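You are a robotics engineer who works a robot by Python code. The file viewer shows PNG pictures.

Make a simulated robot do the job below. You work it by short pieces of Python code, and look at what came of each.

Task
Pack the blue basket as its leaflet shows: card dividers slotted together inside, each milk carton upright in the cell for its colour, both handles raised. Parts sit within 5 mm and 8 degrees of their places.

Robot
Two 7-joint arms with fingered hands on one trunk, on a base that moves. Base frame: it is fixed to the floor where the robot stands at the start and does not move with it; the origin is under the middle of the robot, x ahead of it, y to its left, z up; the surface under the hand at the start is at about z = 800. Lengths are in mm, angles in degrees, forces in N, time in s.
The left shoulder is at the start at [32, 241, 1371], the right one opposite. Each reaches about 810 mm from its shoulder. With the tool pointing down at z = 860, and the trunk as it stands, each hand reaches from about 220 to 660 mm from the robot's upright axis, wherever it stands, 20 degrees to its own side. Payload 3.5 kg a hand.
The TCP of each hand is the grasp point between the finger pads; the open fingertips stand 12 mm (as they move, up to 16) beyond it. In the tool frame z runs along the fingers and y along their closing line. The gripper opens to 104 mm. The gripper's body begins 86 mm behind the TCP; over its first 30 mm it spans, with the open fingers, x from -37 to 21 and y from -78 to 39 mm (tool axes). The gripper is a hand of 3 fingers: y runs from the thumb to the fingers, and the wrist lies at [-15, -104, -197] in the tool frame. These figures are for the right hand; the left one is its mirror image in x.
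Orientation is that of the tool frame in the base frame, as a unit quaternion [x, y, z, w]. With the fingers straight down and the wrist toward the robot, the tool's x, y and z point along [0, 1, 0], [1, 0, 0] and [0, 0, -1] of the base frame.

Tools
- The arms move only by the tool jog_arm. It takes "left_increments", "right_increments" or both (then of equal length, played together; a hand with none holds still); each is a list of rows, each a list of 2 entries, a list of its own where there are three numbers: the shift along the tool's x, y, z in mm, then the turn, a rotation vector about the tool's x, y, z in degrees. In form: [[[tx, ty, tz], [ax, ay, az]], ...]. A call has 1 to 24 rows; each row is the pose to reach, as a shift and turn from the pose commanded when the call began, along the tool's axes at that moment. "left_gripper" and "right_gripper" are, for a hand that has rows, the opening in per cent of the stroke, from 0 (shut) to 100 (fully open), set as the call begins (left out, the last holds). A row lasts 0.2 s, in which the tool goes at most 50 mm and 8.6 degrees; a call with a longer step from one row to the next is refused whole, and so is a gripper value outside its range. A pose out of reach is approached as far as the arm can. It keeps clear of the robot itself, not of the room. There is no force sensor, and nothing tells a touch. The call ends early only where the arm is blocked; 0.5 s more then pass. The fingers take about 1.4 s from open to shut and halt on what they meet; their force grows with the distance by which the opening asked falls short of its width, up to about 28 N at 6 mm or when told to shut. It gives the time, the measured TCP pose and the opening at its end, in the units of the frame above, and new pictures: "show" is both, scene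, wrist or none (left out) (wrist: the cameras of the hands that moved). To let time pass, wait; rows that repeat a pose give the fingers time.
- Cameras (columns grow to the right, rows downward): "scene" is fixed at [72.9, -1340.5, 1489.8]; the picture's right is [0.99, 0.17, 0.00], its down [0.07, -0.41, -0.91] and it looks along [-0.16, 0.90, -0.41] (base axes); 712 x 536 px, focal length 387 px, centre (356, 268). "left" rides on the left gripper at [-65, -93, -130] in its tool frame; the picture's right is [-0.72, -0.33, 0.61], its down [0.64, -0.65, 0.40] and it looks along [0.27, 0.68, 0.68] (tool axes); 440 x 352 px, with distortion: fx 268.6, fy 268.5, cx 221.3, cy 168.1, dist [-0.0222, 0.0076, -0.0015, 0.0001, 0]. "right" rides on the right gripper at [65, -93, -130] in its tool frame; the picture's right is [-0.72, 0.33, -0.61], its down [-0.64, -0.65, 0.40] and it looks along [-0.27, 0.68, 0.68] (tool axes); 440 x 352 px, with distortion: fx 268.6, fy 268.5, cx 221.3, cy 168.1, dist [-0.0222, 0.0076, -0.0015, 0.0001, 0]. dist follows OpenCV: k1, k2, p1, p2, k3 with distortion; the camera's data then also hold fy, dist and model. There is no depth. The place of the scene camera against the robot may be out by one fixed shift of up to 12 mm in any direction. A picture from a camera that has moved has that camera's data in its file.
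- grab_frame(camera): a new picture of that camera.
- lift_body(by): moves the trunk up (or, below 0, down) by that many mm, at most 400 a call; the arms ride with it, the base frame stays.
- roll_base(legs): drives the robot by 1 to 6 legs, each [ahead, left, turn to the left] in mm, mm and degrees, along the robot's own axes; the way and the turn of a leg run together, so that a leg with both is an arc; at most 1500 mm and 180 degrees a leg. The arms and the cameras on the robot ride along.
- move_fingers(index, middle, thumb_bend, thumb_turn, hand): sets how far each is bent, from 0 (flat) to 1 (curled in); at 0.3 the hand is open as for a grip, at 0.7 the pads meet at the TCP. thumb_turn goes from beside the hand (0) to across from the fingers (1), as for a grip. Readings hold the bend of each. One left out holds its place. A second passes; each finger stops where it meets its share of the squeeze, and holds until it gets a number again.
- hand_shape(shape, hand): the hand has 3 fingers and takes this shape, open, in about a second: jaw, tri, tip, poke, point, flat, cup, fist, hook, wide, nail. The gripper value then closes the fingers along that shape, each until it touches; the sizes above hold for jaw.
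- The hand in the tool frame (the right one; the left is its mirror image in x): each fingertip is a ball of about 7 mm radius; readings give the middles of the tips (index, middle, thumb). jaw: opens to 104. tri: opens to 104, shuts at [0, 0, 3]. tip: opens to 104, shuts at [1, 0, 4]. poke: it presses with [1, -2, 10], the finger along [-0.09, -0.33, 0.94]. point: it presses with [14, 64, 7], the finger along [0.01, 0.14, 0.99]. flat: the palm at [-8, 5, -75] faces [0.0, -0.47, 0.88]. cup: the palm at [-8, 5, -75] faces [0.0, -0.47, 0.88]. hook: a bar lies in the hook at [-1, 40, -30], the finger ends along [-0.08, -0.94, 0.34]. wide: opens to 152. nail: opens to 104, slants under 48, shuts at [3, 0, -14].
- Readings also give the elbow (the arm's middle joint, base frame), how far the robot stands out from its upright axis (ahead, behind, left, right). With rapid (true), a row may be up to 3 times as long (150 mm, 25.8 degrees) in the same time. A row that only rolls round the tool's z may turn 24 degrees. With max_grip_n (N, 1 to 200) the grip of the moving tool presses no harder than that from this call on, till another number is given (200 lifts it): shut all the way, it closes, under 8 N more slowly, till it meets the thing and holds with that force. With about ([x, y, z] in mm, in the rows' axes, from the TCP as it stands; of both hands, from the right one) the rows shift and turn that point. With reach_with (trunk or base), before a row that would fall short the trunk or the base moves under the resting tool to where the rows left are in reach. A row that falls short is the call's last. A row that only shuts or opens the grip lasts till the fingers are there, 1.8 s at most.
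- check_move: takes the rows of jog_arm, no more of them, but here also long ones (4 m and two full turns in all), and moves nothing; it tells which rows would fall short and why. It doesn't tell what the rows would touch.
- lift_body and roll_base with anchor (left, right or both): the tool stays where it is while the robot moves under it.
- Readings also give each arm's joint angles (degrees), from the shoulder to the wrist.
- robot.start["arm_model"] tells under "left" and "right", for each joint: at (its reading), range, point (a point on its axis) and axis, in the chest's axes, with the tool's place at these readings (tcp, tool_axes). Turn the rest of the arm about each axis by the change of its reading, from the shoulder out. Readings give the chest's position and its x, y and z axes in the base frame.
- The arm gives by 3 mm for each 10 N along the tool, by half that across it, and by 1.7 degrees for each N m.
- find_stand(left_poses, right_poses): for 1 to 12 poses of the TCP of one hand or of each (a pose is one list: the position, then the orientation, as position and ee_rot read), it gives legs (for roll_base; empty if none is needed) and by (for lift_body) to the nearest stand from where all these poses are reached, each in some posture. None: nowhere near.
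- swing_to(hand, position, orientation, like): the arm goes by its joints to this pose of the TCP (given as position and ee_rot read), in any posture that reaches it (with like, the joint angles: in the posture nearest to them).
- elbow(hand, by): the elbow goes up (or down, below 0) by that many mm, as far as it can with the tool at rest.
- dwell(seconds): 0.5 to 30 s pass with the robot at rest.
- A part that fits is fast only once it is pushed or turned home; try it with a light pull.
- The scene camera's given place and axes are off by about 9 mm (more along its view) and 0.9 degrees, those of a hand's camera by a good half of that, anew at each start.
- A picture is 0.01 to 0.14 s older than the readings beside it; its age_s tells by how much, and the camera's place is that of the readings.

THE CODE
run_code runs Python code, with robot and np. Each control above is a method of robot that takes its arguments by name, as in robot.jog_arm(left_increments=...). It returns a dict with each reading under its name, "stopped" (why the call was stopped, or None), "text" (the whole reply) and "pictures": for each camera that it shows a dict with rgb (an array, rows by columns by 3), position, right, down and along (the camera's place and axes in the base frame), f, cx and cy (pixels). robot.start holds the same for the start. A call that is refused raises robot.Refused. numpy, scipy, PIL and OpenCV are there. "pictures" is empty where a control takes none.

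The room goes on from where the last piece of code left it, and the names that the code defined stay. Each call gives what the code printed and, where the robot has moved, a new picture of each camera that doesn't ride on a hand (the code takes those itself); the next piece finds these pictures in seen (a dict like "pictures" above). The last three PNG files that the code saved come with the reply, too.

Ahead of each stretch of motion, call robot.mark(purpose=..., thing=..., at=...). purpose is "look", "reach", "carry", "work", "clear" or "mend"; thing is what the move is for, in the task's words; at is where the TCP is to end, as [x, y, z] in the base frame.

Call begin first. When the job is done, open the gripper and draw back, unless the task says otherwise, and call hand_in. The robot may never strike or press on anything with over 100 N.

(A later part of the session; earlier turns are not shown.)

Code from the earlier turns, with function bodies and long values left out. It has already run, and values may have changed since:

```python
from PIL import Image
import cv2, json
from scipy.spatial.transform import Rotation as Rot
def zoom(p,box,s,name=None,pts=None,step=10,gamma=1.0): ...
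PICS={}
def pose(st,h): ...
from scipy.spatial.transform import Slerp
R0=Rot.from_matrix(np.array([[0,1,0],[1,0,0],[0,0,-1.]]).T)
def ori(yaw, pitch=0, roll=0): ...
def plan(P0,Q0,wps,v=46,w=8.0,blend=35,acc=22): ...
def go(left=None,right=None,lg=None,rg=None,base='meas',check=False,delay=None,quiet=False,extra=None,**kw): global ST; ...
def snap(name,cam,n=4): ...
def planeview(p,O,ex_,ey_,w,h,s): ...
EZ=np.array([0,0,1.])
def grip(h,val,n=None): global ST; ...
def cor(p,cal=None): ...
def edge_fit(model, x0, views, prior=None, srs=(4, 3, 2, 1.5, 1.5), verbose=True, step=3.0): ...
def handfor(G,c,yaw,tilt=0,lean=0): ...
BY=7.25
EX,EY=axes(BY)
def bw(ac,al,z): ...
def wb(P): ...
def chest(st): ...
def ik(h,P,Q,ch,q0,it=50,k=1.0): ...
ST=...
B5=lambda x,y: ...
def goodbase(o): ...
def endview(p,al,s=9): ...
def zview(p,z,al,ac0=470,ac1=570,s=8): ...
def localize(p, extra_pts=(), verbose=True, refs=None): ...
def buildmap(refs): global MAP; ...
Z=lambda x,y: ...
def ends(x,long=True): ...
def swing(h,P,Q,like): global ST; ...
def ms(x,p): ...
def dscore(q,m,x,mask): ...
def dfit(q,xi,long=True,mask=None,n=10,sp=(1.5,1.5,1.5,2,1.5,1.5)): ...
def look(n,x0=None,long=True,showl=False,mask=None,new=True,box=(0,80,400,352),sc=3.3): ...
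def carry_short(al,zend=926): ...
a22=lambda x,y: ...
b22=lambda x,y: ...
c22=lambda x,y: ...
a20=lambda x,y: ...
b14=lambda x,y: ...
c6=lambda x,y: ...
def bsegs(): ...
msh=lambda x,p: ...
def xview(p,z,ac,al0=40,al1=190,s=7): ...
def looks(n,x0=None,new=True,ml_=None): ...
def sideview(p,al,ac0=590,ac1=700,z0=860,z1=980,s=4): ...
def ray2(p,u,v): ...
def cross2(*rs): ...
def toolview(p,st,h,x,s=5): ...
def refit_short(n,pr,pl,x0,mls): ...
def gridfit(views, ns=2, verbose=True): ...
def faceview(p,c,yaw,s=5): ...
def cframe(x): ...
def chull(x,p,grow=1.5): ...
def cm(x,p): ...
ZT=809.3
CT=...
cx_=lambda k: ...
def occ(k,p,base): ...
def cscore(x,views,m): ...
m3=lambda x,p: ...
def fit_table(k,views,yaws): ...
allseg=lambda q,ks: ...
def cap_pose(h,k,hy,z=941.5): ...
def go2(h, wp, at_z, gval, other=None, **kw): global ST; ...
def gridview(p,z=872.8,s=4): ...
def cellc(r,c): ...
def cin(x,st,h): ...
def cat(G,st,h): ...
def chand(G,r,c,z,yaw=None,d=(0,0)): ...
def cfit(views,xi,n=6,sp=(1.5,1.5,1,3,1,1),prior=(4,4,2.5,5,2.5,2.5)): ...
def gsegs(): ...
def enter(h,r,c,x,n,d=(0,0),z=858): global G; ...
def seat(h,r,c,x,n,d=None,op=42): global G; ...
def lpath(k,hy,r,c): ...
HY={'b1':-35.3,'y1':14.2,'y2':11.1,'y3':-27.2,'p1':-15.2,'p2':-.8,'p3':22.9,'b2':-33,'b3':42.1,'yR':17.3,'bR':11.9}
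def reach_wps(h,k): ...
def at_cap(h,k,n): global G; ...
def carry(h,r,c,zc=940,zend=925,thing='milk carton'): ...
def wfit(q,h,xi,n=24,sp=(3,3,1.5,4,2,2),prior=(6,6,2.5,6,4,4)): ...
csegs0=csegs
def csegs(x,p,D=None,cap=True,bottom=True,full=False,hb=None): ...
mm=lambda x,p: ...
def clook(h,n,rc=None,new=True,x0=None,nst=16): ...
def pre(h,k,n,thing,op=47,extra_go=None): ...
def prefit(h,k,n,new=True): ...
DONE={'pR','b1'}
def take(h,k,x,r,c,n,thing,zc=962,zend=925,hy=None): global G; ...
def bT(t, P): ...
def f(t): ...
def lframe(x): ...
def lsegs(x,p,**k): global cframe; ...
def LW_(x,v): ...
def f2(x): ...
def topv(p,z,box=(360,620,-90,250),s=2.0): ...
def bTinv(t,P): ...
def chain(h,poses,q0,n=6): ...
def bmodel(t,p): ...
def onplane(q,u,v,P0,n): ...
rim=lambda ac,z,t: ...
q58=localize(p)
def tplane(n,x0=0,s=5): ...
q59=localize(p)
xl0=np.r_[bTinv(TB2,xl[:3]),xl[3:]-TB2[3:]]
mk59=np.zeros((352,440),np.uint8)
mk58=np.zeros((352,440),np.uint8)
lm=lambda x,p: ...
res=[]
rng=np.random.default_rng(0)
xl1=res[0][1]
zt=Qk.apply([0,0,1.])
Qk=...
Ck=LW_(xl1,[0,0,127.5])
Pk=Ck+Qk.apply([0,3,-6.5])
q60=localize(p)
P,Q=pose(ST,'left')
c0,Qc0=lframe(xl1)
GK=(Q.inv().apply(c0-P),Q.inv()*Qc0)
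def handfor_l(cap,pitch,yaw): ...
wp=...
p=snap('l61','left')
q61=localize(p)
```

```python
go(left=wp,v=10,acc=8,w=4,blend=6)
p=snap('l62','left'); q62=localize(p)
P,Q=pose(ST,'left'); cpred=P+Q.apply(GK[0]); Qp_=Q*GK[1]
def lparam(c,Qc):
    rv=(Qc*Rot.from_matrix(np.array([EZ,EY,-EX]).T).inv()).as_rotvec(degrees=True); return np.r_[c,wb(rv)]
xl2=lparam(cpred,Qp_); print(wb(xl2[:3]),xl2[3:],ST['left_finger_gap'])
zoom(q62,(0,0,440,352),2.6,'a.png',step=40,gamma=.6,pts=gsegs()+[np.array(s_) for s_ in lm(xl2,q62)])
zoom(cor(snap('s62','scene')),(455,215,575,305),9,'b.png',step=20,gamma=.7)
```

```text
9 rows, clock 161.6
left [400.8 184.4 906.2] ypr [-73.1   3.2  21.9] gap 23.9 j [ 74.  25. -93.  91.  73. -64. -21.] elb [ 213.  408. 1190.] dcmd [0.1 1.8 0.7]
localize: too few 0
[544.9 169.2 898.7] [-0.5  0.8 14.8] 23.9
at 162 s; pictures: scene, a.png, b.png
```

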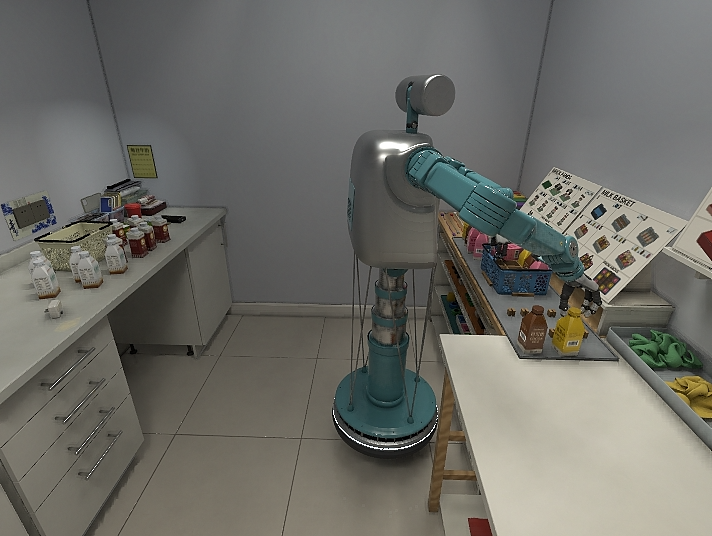

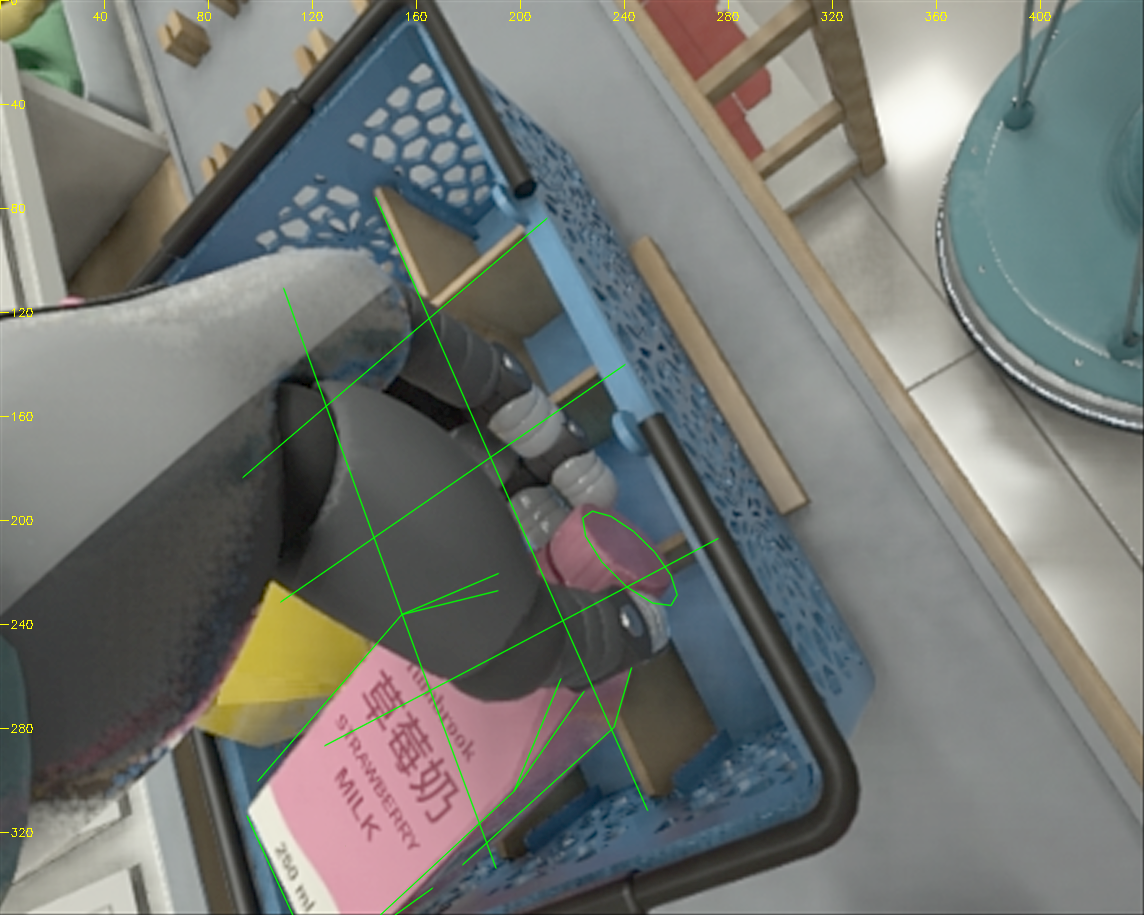

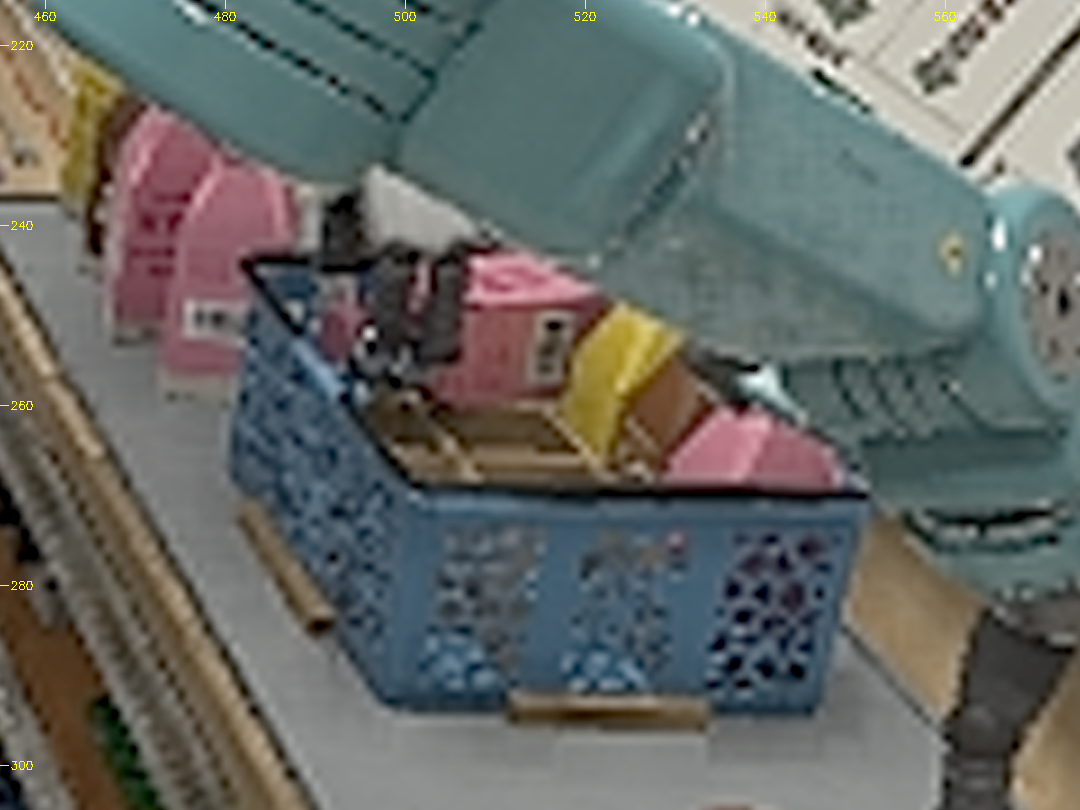

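```python
def handpts(g):
    t=g/2+7.3; S_=[]
    for x_ in (-6,10.5): S_+=[(x_,t,3,7),(x_,t+3,-15,9),(x_,max(t+7,42),-42,10),(x_,28,-72,14)]
    S_+=[(0,-t,3,7),(0,-t-2,-13,9),(0,-t-3,-33,11),(0,-30,-62,22)]
    for x_ in (-9,25):
        for y_ in (-66,-40,-10,27):
            for z_ in (-98,-120): S_.append((x_,y_,z_,13))
    S_+=[(10,-60,-150,42),(15,-104,-197,45),(-65,-93,-130,25),(-72,-110,-147,28)]
    return np.array(S_,float)
def cdist(P,k):
    c=np.array(CT[k][:2]); d=np.linalg.norm(P[:,:2]-c,axis=1); o=[]
    for z,rad in ((815,36),(850,36),(875,36),(897,36),(912,27),(928,18),(945.7,15.5)): o.append(np.hypot(np.maximum(d-rad,0),P[:,2]-z))
    return np.min(o,0)
def clear(P,Q,g,ks,el=None,basket=True):
    H=handpts(g); Pw=P+Q.apply(H[:,:3]); R_=H[:,3]
    if el is not None:
        w_=P+Q.apply([15,-104,-197]); Pw=np.vstack([Pw]+[w_+(el-w_)*t for t in (.2,.4,.6,.8,1)]); R_=np.r_[R_,[45,48,52,55,58]]
    o={k:(cdist(Pw,k)-R_).min() for k in ks}; B_=wb(Pw)
    o['ledge']=(np.hypot(np.maximum(627-B_[:,0],0),np.maximum(B_[:,2]-908,0))-R_).min()
    o['leaf']=(((643-B_[:,0])*np.sin(np.radians(61))+(B_[:,2]-919)*np.cos(np.radians(61)))-R_).min()
    if basket: o['basket']=(np.linalg.norm(np.maximum(np.maximum([386,-56,0]-B_,B_-[585,209,921]),0),axis=1)-R_).min()
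    k=min(o,key=o.get); return round(o[k],1),k
left_ks=[k for k in CT if k not in DONE and k[1]!='R']
ch=chest(ST); qL=np.array(ST['left_joint angles'])
out=[]
for ac in (480,510,540,560):
  for al in (270,300,330):
    for yw in (-15,0,15,30,45):
        P_=bw(ac,al,ZT+70)+ori(yw).apply([6,0,0]); Q_=ori(yw,0,-48)
        q_,e,mg,j,el=ik('left',P_,Q_,ch,[42,32,-45,54,111,-39,-15],it=30)
        c=clear(P_,Q_,70,left_ks,el); cc=min(np.linalg.norm(np.array(CT[k][:2])-bw(ac,al,0)[:2]) for k in left_ks)
        out.append((c[0],c[1],ac,al,yw,round(e,1),round(mg),round(cc),q_.round().tolist()))
out.sort(key=lambda a:-a[0])
for o in out[:14]: print(o)
```

```text
(np.float64(11.3), 'b3', 540, 270, 0, np.float64(0.0), 35, 127, [49.0, 26.0, -42.0, 37.0, 112.0, -55.0, -29.0])
(np.float64(10.7), 'b3', 540, 270, 15, np.float64(0.0), 59, 127, [39.0, 36.0, -47.0, 62.0, 105.0, -32.0, -4.0])
(np.float64(6.7), 'p1', 510, 270, 0, np.float64(0.0), 51, 98, [42.0, 34.0, -43.0, 53.0, 111.0, -50.0, -23.0])
(np.float64(6.2), 'leaf', 560, 270, 15, np.float64(0.0), 53, 147, [43.0, 32.0, -46.0, 55.0, 106.0, -34.0, -8.0])
(np.float64(6.1), 'p2', 560, 270, 30, np.float64(0.0), 64, 147, [43.0, 41.0, -63.0, 72.0, 67.0, -13.0, 51.0])
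(np.float64(5.1), 'b3', 510, 270, -15, np.float64(5.7), 3, 98, [61.0, 16.0, -43.0, 5.0, 112.0, -75.0, -52.0])
(np.float64(-3.2), 'b2', 510, 300, 15, np.float64(0.0), 56, 94, [34.0, 42.0, -44.0, 67.0, 108.0, -33.0, -7.0])
(np.float64(-3.3), 'b3', 560, 270, 0, np.float64(0.9), 9, 147, [59.0, 17.0, -40.0, 11.0, 112.0, -60.0, -42.0])
(np.float64(-4.7), 'p1', 480, 300, -15, np.float64(0.0), 26, 64, [52.0, 28.0, -43.0, 28.0, 113.0, -73.0, -44.0])
(np.float64(-6.5), 'p1', 480, 270, -15, np.float64(0.0), 38, 70, [47.0, 30.0, -44.0, 40.0, 113.0, -67.0, -37.0])
(np.float64(-6.5), 'b3', 560, 300, 15, np.float64(0.0), 47, 123, [43.0, 32.0, -43.0, 49.0, 109.0, -39.0, -15.0])
(np.float64(-7.1), 'p2', 480, 270, 0, np.float64(0.0), 52, 70, [36.0, 39.0, -43.0, 64.0, 112.0, -47.0, -19.0])
(np.float64(-7.1), 'b3', 510, 300, -15, np.float64(17.6), 0, 94, [63.0, 18.0, -43.0, 2.0, 112.0, -78.0, -55.0])
(np.float64(-7.3), 'p1', 560, 270, 45, np.float64(0.0), 49, 147, [22.0, 26.0, -28.0, 82.0, 22.0, -30.0, 73.0])
at 162 s; pictures: none, as the robot has not moved
```

```python
grip('left',36)
P,Q=pose(ST,'left')
Qb=ori(BY-90+14.8,0,42); Pb=LW_(xl2,[6,-1,70])
print(wb(Pb),[wb(Pb+Qb.apply(t)) for t in ([-6,37,3],[10.5,37,3],[0,-37,3])],clear(Pb,Qb,60,left_ks,basket=False))
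Pa=Pb+28*EZ-6*EX
wp=[(P-Q.apply([0,0,22])+4*EZ,None,16),(bw(450,143,945),Slerp([0,1],Rot.concatenate([Q,Qb]))(0.6)),(Pa,Qb,16)]
go(left=wp[:1]+wp[1:],v=26,acc=12,check=True)
go(left=wp,v=26,acc=12,lg=58)
p=snap('l63','left'); q63=localize(p)
zoom(q63,(0,0,440,352),2.6,'a.png',step=40,gamma=.6,pts=gsegs()+[np.array(s_) for s_ in lm(xl2,q63)])
```

```text
grip left gap 34.5 [[-6.2, 25.4, 4.0], [11.5, 25.5, 4.5], [-0.1, -27.6, 3.0]] [400.7, 184.4, 906.3] 162.8 None
[477.5 150.5 905.7] [array([484.6, 114.1, 899.4]), array([496.5, 117.2, 910.5]), array([470. , 186.7, 903.5])] (np.float64(78.2), 'p1')
10 rows: every row is in reach
left fingertips at the last pose, as now bent (base frame): [[456.0, 186.0, 926.0], [469.0, 190.0, 937.0], [440.0, 235.0, 931.0]]
10 rows, clock 165.4
left [448.3 210.2 933.7] ypr [-61.1 -38.5  19.2] gap 61.0 j [ 58.  42. -86. 111.  18. -38.  -4.] elb [ 123.  474. 1153.] dcmd [-0.5  3.5  0.7]
loc l63 9 [-0.87, 0.44, -0.1, 0.03, 0.08, 0.03] med 0.1
at 165 s; pictures: scene, a.png
```

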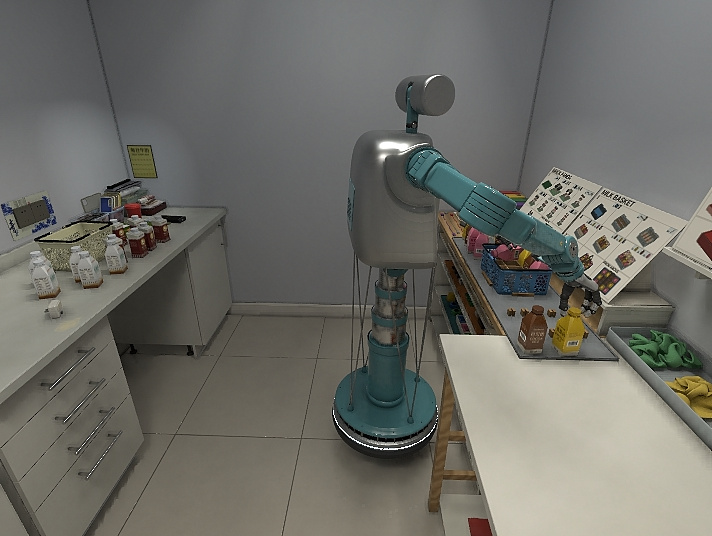

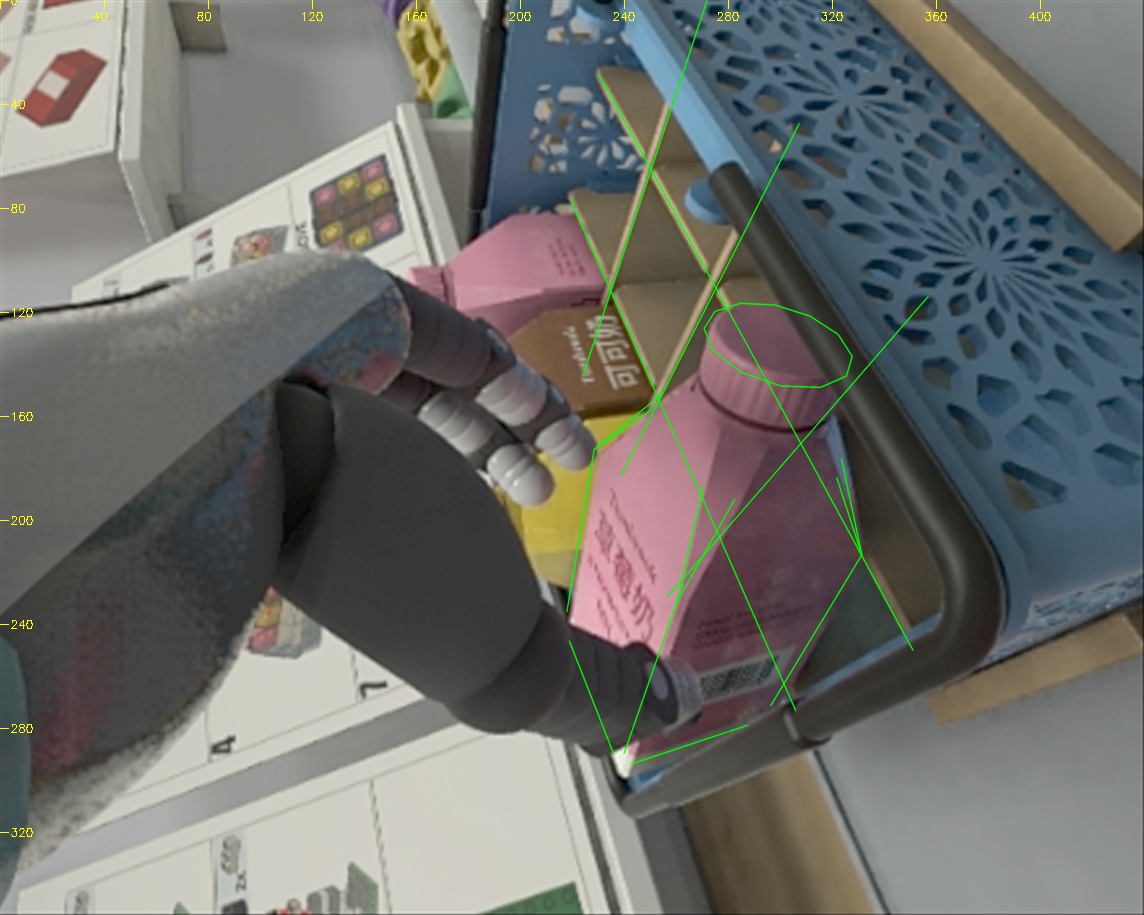

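```python
mk63=np.zeros((352,440),np.uint8); cv2.fillPoly(mk63,[np.array([(214,232),(222,185),(232,178),(232,168),(262,140),(268,112),(300,112),(322,150),(336,215),(305,268),(272,278),(272,250),(245,243)])],1)
res=[]
for i in range(12):
    x0=xl2+(rng.normal(size=6)*[1,1,.7,.7,.7,1] if i else 0)
    x_=edge_fit(lm,x0,[(q63,mk63)],prior=[3,3,1,1,1,2],srs=(4,3,2,1.5,1),verbose=False); res.append((cscore(x_,[(q63,mk63)],lm),x_))
res.sort(key=lambda a:-a[0])
for s_,x_ in res[:4]: print(s_,wb(x_[:3]),x_[3:])
xl3=res[0][1]
zoom(q63,(190,100,370,310),5,'a.png',step=20,gamma=.6,pts=[np.array(s_) for s_ in lm(xl3,q63)])
print(wb(LW_(xl3,[6,0,70])),wb(LW_(xl2,[6,0,70])))
```

```text
127 [545.6 173.6 899.1] [-1.6 -1.6 17.9]
126 [545.6 173.6 899.1] [-1.6 -1.6 17.9]
125 [544.9 172.6 899.2] [ 1.4 -0.7 17.3]
125 [544.9 172.7 899.2] [ 1.4 -0.7 17.3]
[478.8 152.2 903.5] [477.3 151.4 905.7]
at 165 s; pictures: a.png
```

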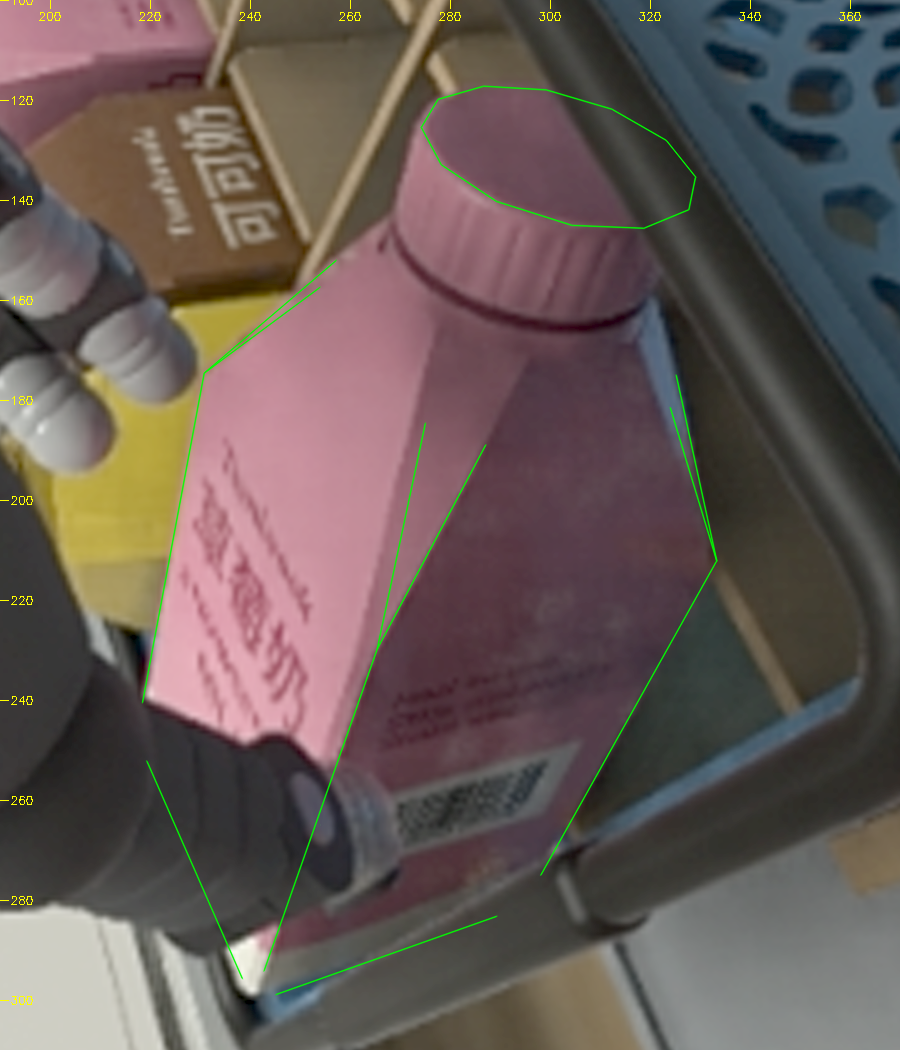

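```python
xl3=np.r_[(res[0][1]+res[2][1])/2]; xl3[3]=0; xl3[4]=-0.8
Qb=ori(BY-90+xl3[5],0,42); Pb=LW_(xl3,[6.5,-1,68]); print(wb(Pb))
go(left=[(Pb+10*EZ-1*EX,Qb,10),(Pb,Qb,8)],v=12,acc=8)
grip('left',0,24)
P,Q=pose(ST,'left'); c0,Qc0=lframe(xl3); GB=(Q.inv().apply(c0-P),Q.inv()*Qc0)
p=snap('l64','left'); q64=localize(p)
zoom(q64,(140,40,400,330),3.6,'b.png',step=20,gamma=.6,pts=[np.array(s_) for s_ in lm(xl3,q64)])
if 42<ST['left_finger_gap']<56:
    robot.mark(purpose='mend',thing='fallen pink milk carton',at=bw(538,254,ZT+68).tolist())
    go(left=[(P+25*EZ-3*EX,None,12),(P+100*EZ-6*EX+8*EY,None)],v=30,acc=12)
    p=snap('l65','left'); q65=localize(p); P,Q=pose(ST,'left'); xl4=lparam(P+Q.apply(GB[0]),Q*GB[1])
    zoom(q65,(140,40,400,330),3.6,'a.png',step=20,gamma=.6,pts=[np.array(s_) for s_ in lm(xl4,q65)])
```

```text
[480.6 151.6 904.7]
4 rows, clock 166.6
left [457.3 209.6 905.1] ypr [-58.4 -37.6  20.6] gap 61.0 j [ 56.  39. -87. 106.  13. -37.  -1.] elb [ 127.  458. 1133.] dcmd [-0.8  2.3  1.1]
grip left gap 43.5 [[-6.0, 28.5, 3.7], [10.9, 28.1, 3.3], [-0.2, -33.1, 2.9]] [457.3, 209.9, 905.1] 168.1 None
loc l64 26 [-0.12, 0.9, -0.02, 0.06, 0.02, 0.03] med 0.06
7 rows, clock 170.0
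left [ 453.1  219.1 1006.4] ypr [-58.4 -37.5  20.6] gap 42.2 j [ 67.  45. -84. 119.  28. -46.  -5.] elb [ 134.  486. 1189.] dcmd [1.7 3.7 2.4]
loc l65 39 [-1.14, 0.51, -0.97, 0.05, 0.05, -0.06] med 0.07
at 170 s; pictures: scene, b.png, a.png
```

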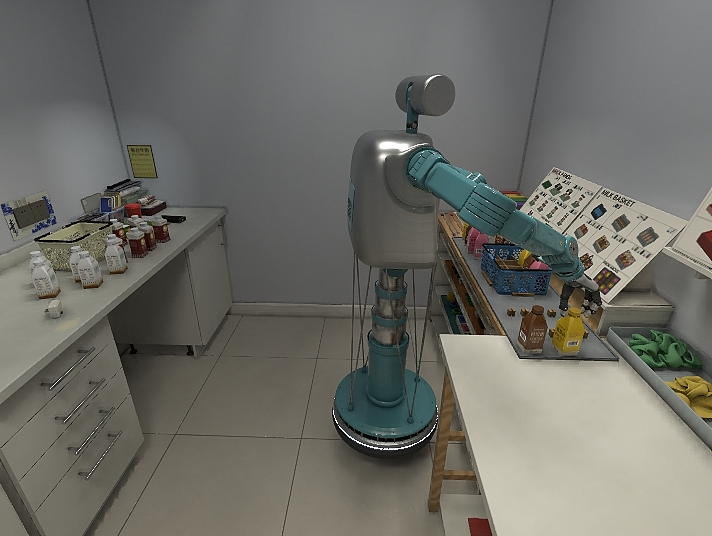

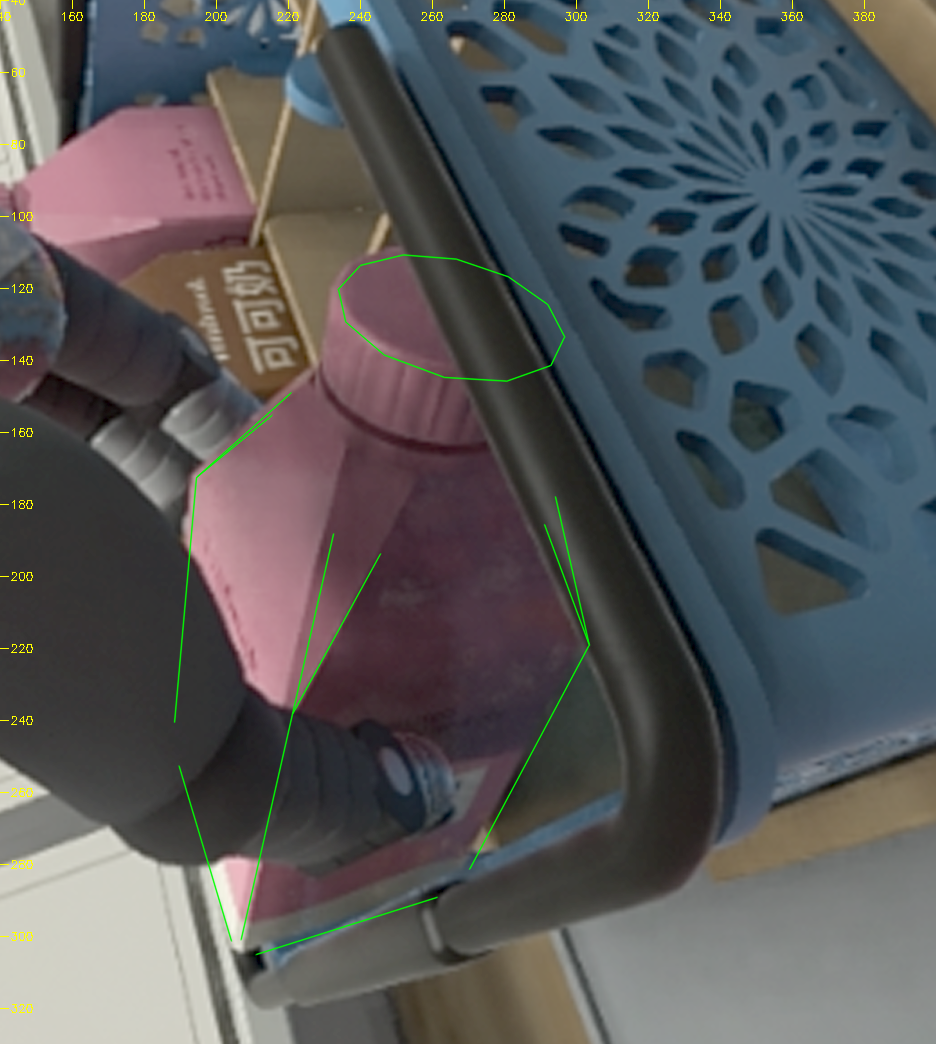

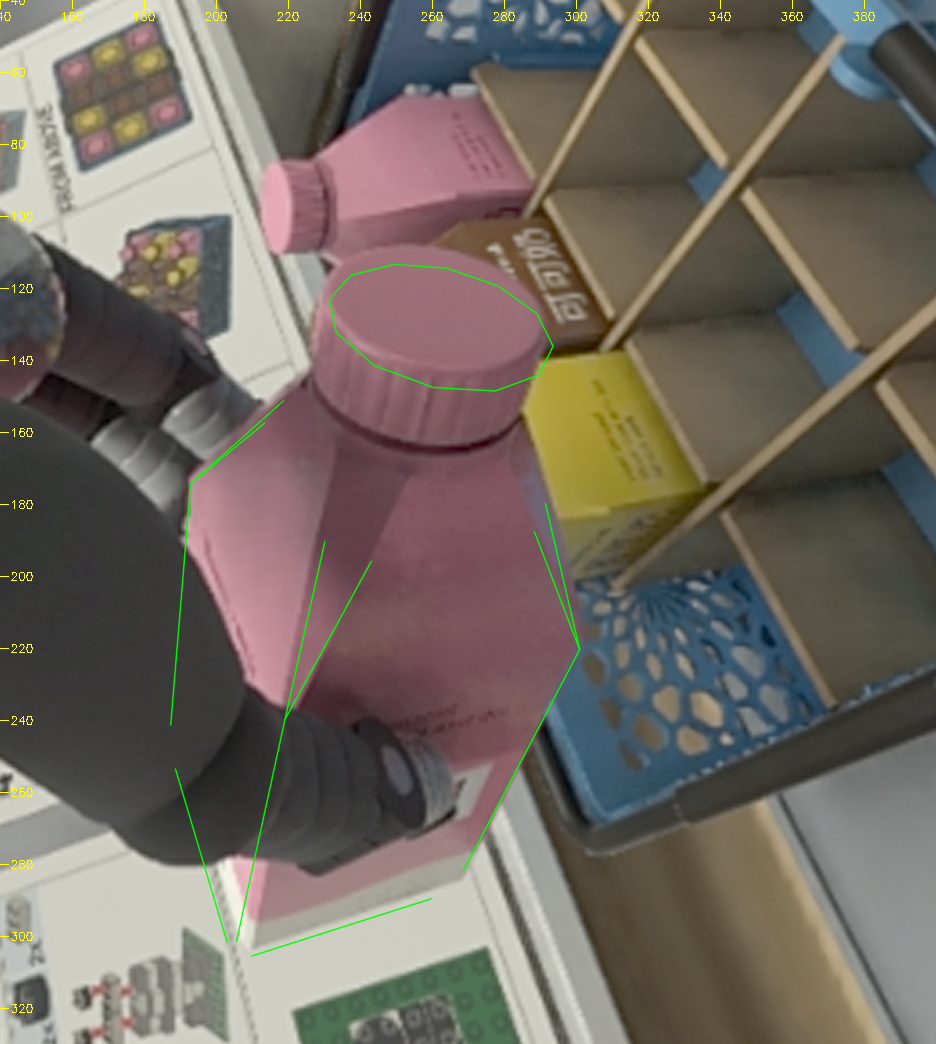

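```python
mk65=np.zeros((352,440),np.uint8); cv2.fillPoly(mk65,[np.array([(196,190),(188,168),(222,143),(226,108),(262,102),(298,125),(292,165),(308,222),(272,290),(206,310),(200,284),(250,280),(272,262),(262,240),(215,232)])],1)
def bfit(q,x0,model,mk,n=10):
    res=[]
    for i in range(n):
        x_=edge_fit(model,np.array(x0)+(rng.normal(size=6)*[1.5,1.5,1.5,1,1,1] if i else 0),[(q,mk)],prior=[3,3,3,2,2,2],srs=(5,3,2,1.5,1),verbose=False); res.append((cscore(x_,[(q,mk)],model),x_))
    res.sort(key=lambda a:-a[0]); print([int(a[0]) for a in res]); return res[0][1]
xl5=bfit(q65,xl4,lm,mk65); print(wb(xl5[:3]),xl5[3:],'pred',wb(xl4[:3]),xl4[3:])
P,Q=pose(ST,'left'); c0,Qc0=lframe(xl5); GB=(Q.inv().apply(c0-P),Q.inv()*Qc0)
Ph,Qh=handfor(GB,bw(538,256,955),99); Pl,Ql=handfor(GB,bw(538,256,832),99)
wp=[(P+[0,0,14]+12*EX+18*EY,Slerp([0,1],Rot.concatenate([Q,Qh]))(0.2)),(Ph,Qh),(Pl,Ql,30)]
pl=plan(P,Q,wp,v=40,acc=14,blend=25); q_=np.array(ST['left_joint angles']); ch=chest(ST)
cor8=np.array([[a,b,c] for a in(-26,26) for b in(-26,26) for c in(0,88)])
for P_,Q_ in pl[::2]+pl[-1:]:
    q_,e,mg,j,el=ik('left',P_,Q_,ch,q_,it=20); C_=wb(P_+Q_.apply(GB[0]+GB[1].apply(cor8)))
    print(wb(P_).round(),'low',C_[:,2].min().round(),'al',C_[:,1].min().round(),'ac',C_[:,0].max().round(),clear(P_,Q_,52,left_ks,el),round(e,1),round(mg),q_.round())
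go(left=wp,v=40,acc=14,blend=25,check=True)
```

```text
[152, 147, 145, 126, 123, 106, 104, 102, 92, 71]
[539.3 181.4 997.9] [ 0.2  1.3 17.6] pred [ 542.2  182.7 1000.3] [-0.1 -0.7 17.6]
[ 479.  162. 1008.] low 971.0 al 131.0 ac 550.0 (np.float64(74.7), 'basket') 0.0 25 [ 67.  45. -83. 119.  30. -46.  -4.]
[ 486.  173. 1016.] low 966.0 al 136.0 ac 558.0 (np.float64(80.8), 'basket') 0.0 28 [ 67.  47. -79. 116.  39. -44.   0.]
[ 494.  187. 1020.] low 958.0 al 144.0 ac 564.0 (np.float64(82.1), 'basket') 0.0 33 [ 67.  49. -76. 111.  49. -41.   5.]
[ 503.  202. 1021.] low 949.0 al 156.0 ac 568.0 (np.float64(82.0), 'basket') 0.0 38 [ 65.  50. -73. 106.  60. -38.   8.]
[ 512.  217. 1021.] low 944.0 al 171.0 ac 569.0 (np.float64(83.9), 'basket') 0.0 44 [ 64.  51. -70. 100.  71. -36.  11.]
[ 521.  232. 1021.] low 943.0 al 188.0 ac 568.0 (np.float64(88.2), 'basket') 0.0 49 [ 62.  51. -67.  95.  82. -35.  13.]
[ 530.  247. 1020.] low 946.0 al 207.0 ac 566.0 (np.float64(93.9), 'basket') 0.0 55 [ 60.  51. -64.  89.  91. -35.  16.]
[ 536.  257. 1015.] low 949.0 al 223.0 ac 562.0 (np.float64(93.9), 'basket') 0.0 60 [ 57.  50. -62.  84.  98. -35.  21.]
[539. 263. 962.] low 897.0 al 229.0 ac 565.0 (np.float64(57.2), 'basket') 0.0 61 [ 51.  45. -59.  76. 103. -34.  10.]
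[539. 263. 909.] low 843.0 al 229.0 ac 565.0 (np.float64(35.2), 'b3') 0.0 56 [ 46.  40. -55.  66. 108. -34.  -3.]
[539. 263. 898.] low 832.0 al 229.0 ac 565.0 (np.float64(30.0), 'b3') 0.0 56 [ 44.  38. -53.  64. 108. -34.  -5.]
20 rows: every row is in reach
left fingertips at the last pose, as now bent (base frame): [[528.0, 326.0, 897.0], [526.0, 337.0, 885.0], [467.0, 320.0, 893.0]]
at 170 s; pictures: scene
```

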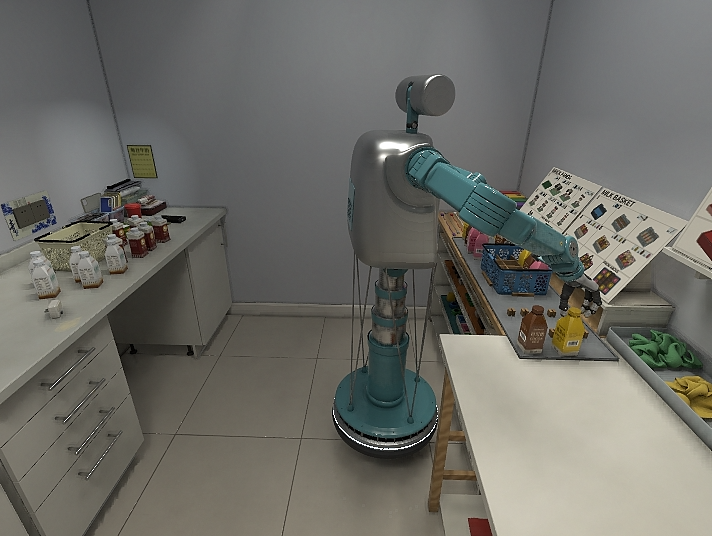

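```python
Pl,Ql=handfor(GB,bw(538,256,835),99); wp[-1]=(Pl,Ql,28)
go(left=wp,v=40,acc=14,blend=25)
p=snap('l66','left'); q66=localize(p); xu0=cat(GB,ST,'left')
um=lambda x,p:csegs0(x,p,full=True)
xu=bfit(q66,xu0,um,mk65); print(wb(xu[:3]),xu[3:],'pred',wb(xu0[:3]),xu0[3:],ST['left_finger_gap'])
P,Q=pose(ST,'left'); print(clear(P-26*EZ,Q,66,left_ks,np.array(ST['left_elbow'])-15*EZ))
zoom(q66,(0,0,440,352),2.6,'a.png',step=40,gamma=.6,pts=gsegs()+[np.array(s_) for s_ in um(xu,q66)])
```

```text
20 rows, clock 174.6
left [500.8 329.4 899.5] ypr [  6.2  -7.2 -46.5] gap 41.9 j [ 46.  39. -59.  64. 113. -32.  -7.] elb [ 105.  457. 1116.] dcmd [0.6 4.9 1.8]
loc l66 50 [-0.41, 1.29, -0.33, 0.04, -0.01, -0.04] med 0.1
[157, 156, 129, 129, 79, 74, 71, 70, 69, 41]
[536.9 257.  832. ] [100.9   1.9  -0.9] pred [537.3 256.2 833.6] [99.2 -0.1 -0.2] 41.9
(np.float64(12.6), 'b2')
at 175 s; pictures: scene, a.png
```

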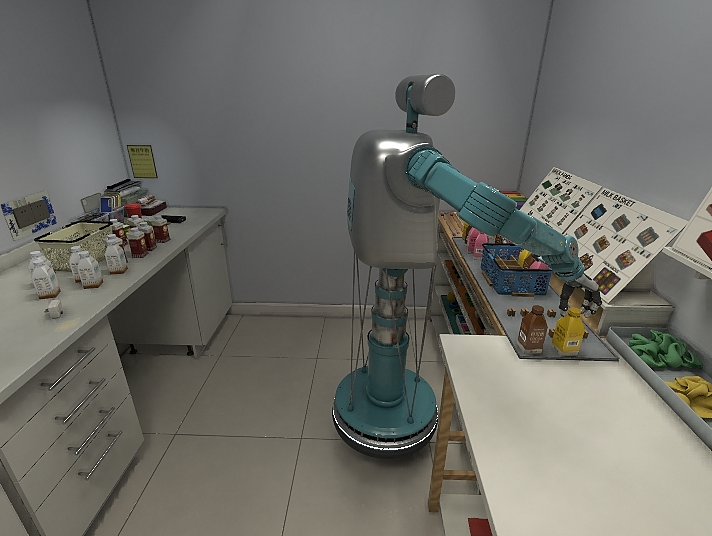

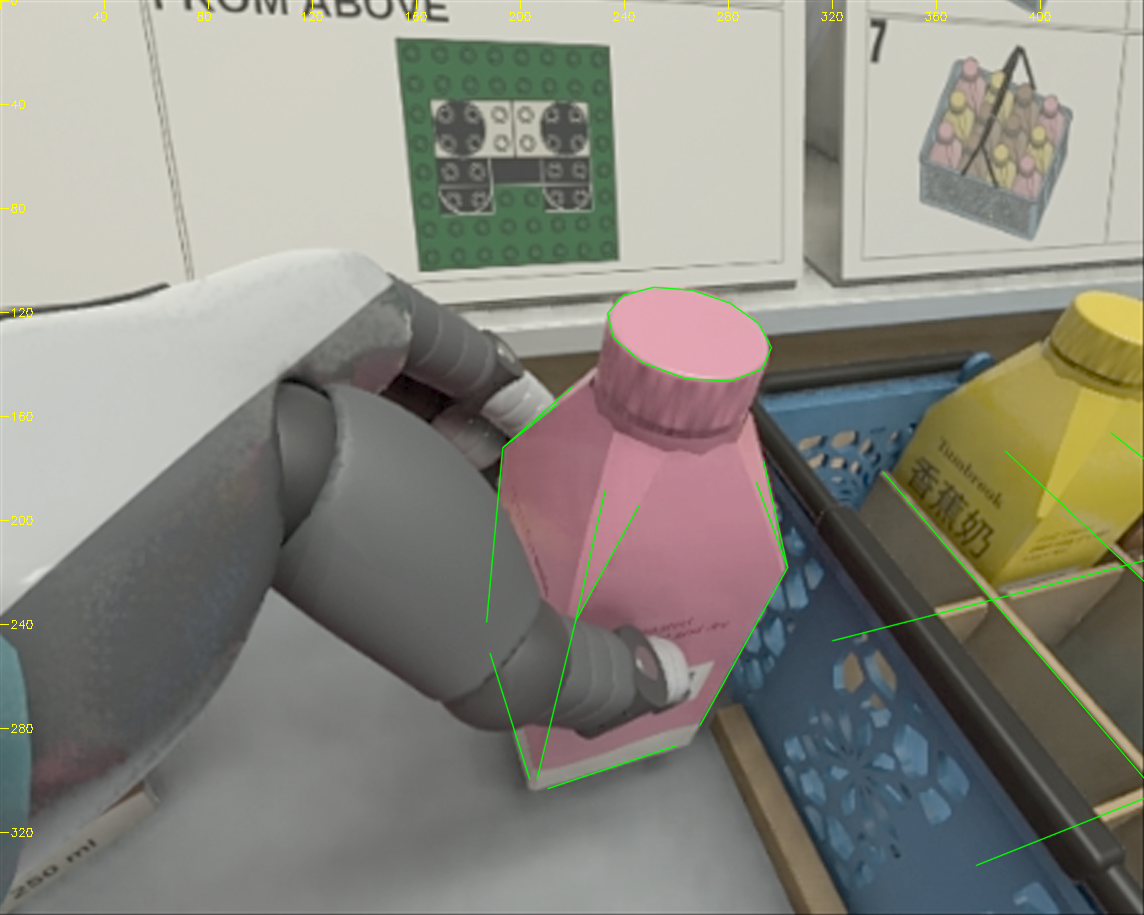

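```python
GB=cin(xu,ST,'left')
go(left=[handfor(GB,bw(537,256.5,ZT-0.6),100.5)+(10,)],v=10,acc=8,w=2)
grip('left',60)
p=snap('l67','left'); q67=localize(p); xv=bfit(q67,np.r_[bw(537,256.5,ZT),100.5,0,0],um,mk65); print(wb(xv[:3]),xv[3:])
zoom(q67,(0,0,440,352),2.6,'b.png',step=40,gamma=.6,pts=gsegs()+[np.array(s_) for s_ in um(xv,q67)])
if abs(xv[2]-ZT)<4 and max(abs(xv[4:]))<3:
    CT['p3']=[xv[0],xv[1],xv[3]-90]; HY['p3']=xv[3]-90; DONE.discard('p3')
    P,Q=pose(ST,'left'); g,Qg=cap_pose('left','p3',HY['p3'])
    robot.mark(purpose='reach',thing='pink milk carton',at=g.tolist())
    go(left=[(P+38*EZ+4*EY,Slerp([0,1],Rot.concatenate([Q,Qg]))(0.1),22),(np.r_[g[:2],968],Qg,22)],v=26,acc=12)
    x=prefit('left','p3','68')
```

```text
3 rows, clock 175.6
left [500.5 330.  876.6] ypr [  6.5  -6.2 -48.3] gap 41.9 j [ 45.  35. -54.  55. 117. -36. -16.] elb [ 116.  437. 1106.] dcmd [-0.8  3.8  2.5]
grip left gap 62.9 [[-5.3, 38.5, 4.5], [11.0, 37.2, 4.1], [0.0, -40.6, 3.3]] [500.9, 331.3, 874.6] 177.0 None
loc l67 36 [0.08, 0.58, -0.45, -0.0, -0.04, 0.01] med 0.09
[147, 147, 146, 137, 136, 136, 109, 92, 39, 32]
[536.5 255.9 810.1] [100.7   0.3   0.3]
10 rows, clock 179.5
left [500.7 319.  969.5] ypr [10.9  0.1  0.1] gap 63.0 j [ 75.  39. -87.  94.  43. -61.  61.] elb [ 164.  469. 1209.] dcmd [0.1 4.3 2. ]
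loc l68 11 [-1.38, 1.25, -0.65, 0.02, 0.04, -0.03] med 0.16
p3 scores [101, 101, 101, 101, 101, 101] [499.  321.  810.8   9.5] was [499.9 321.6 809.3  10.7]
at 180 s; pictures: scene, b.png, a.png
```

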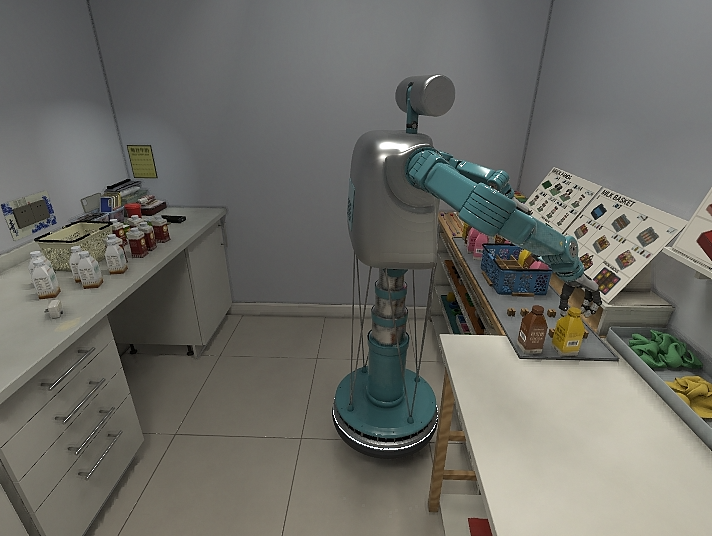

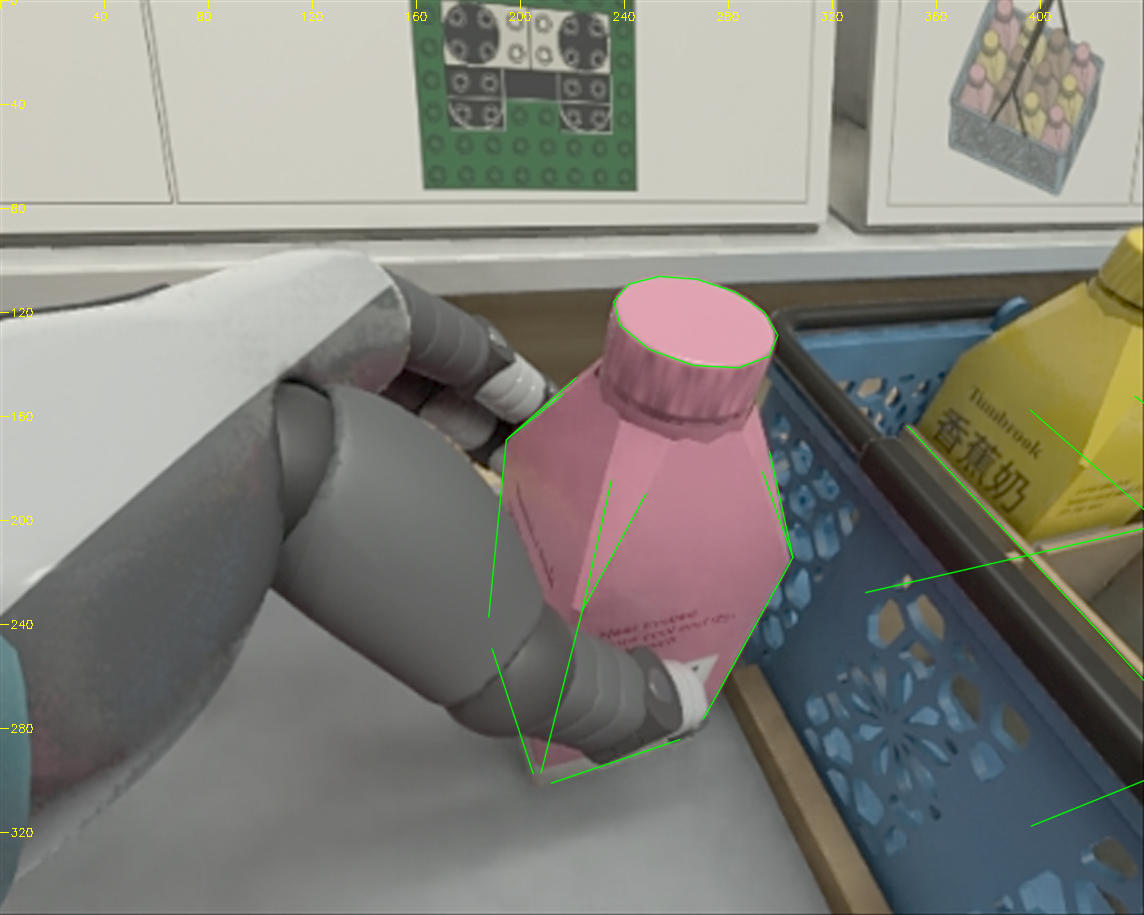

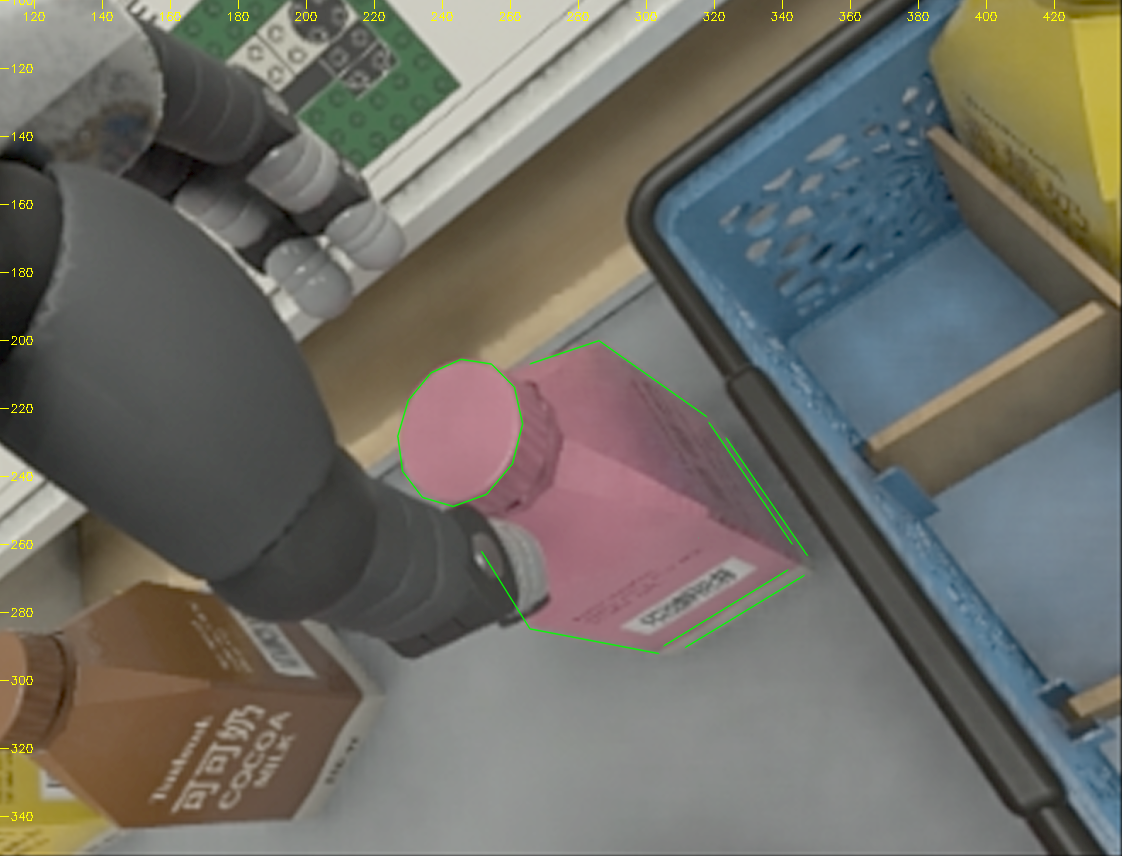

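```python
def topv(p,z,box=(360,620,-90,250),s=2.0,st=20,lines=()):
    a0,a1,l0,l1=box
    im=planeview(p,bw(a1,l1,z),-EY,-EX,l1-l0,a1-a0,s); im=(255*(im/255.)**.6).astype(np.uint8)
    for al in range(int(np.ceil(l0/st)*st),l1,st): c=int((l1-al)*s); cv2.line(im,(c,0),(c,6),(255,255,0),1); cv2.putText(im,str(al),(c-12,18),0,0.36,(255,255,0),1)
    for ac in range(int(np.ceil(a0/st)*st),a1,st): r_=int((a1-ac)*s); cv2.line(im,(0,r_),(6,r_),(255,255,0),1); cv2.putText(im,str(ac),(8,r_+4),0,0.36,(255,255,0),1)
    for L_ in lines: cv2.polylines(im,[np.array([((l1-b)*s,(a1-a)*s) for a,b in L_]).round().astype(np.int32)],False,(255,0,0),1)
    return im
sqr=lambda r,c,d=(0,0):[(cellc(r,c)[0]+d[0]+a,cellc(r,c)[1]+d[1]+b) for a,b in ((-26,-26),(-26,26),(26,26),(26,-26),(-26,-26))]
box=(505,595,125,220)
ims=[topv(cor(PICS[n]),z,box,6,10,[sqr(0,0)]) for n,z in (('l68',908.5),('l48',908.5),('l68',872.8),('l48',872.8))]
Image.fromarray(np.vstack([np.hstack(ims[:2]),np.hstack(ims[2:])])).save('a.png')
views=[(cor(PICS[n]),None) for n in ('l59','l63','l65','l66','l68')]
bm3=lambda t,p:bmodel([t[0],t[1],0,0,0,t[2]],p)
for v in views: edge_fit(bm3,np.zeros(3),[v],prior=[2,2,1],srs=(2,1.5,1))
TG=edge_fit(bm3,np.zeros(3),views,prior=[2,2,1],srs=(2,1.5,1))
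for n in ('l43','l47','l48','l51'): edge_fit(bm3,np.zeros(3),[(cor(PICS[n]),None)],prior=[2,2,1],srs=(2,1.5,1))
```

```text
fit [-2.16, -1.24, 0.36] sd [0.08, 0.09, 0.08] n [268] med 0.29
fit [-0.6, 0.54, 0.56] sd [0.07, 0.08, 0.05] n [268] med 0.31
fit [-0.54, 0.35, 0.51] sd [0.04, 0.06, 0.03] n [359] med 0.19
fit [0.23, 0.87, 0.04] sd [0.11, 0.13, 0.1] n [95] med 0.21
fit [0.42, -0.02, 0.35] sd [0.23, 2.0, 0.14] n [52] med 0.06
fit [-0.39, 0.3, 0.38] sd [0.04, 0.05, 0.03] n [240, 265, 346, 95, 52] med 0.47
fit [-0.38, -0.79, 0.22] sd [0.05, 0.05, 0.04] n [261] med 0.22
fit [-0.17, 0.04, 0.1] sd [0.04, 0.08, 0.05] n [205] med 0.2
fit [0.06, -1.09, 0.09] sd [0.03, 0.04, 0.03] n [272] med 0.14
fit [0.13, -0.41, 0.04] sd [0.08, 0.1, 0.07] n [163] med 0.24
at 180 s; pictures: a.png
```

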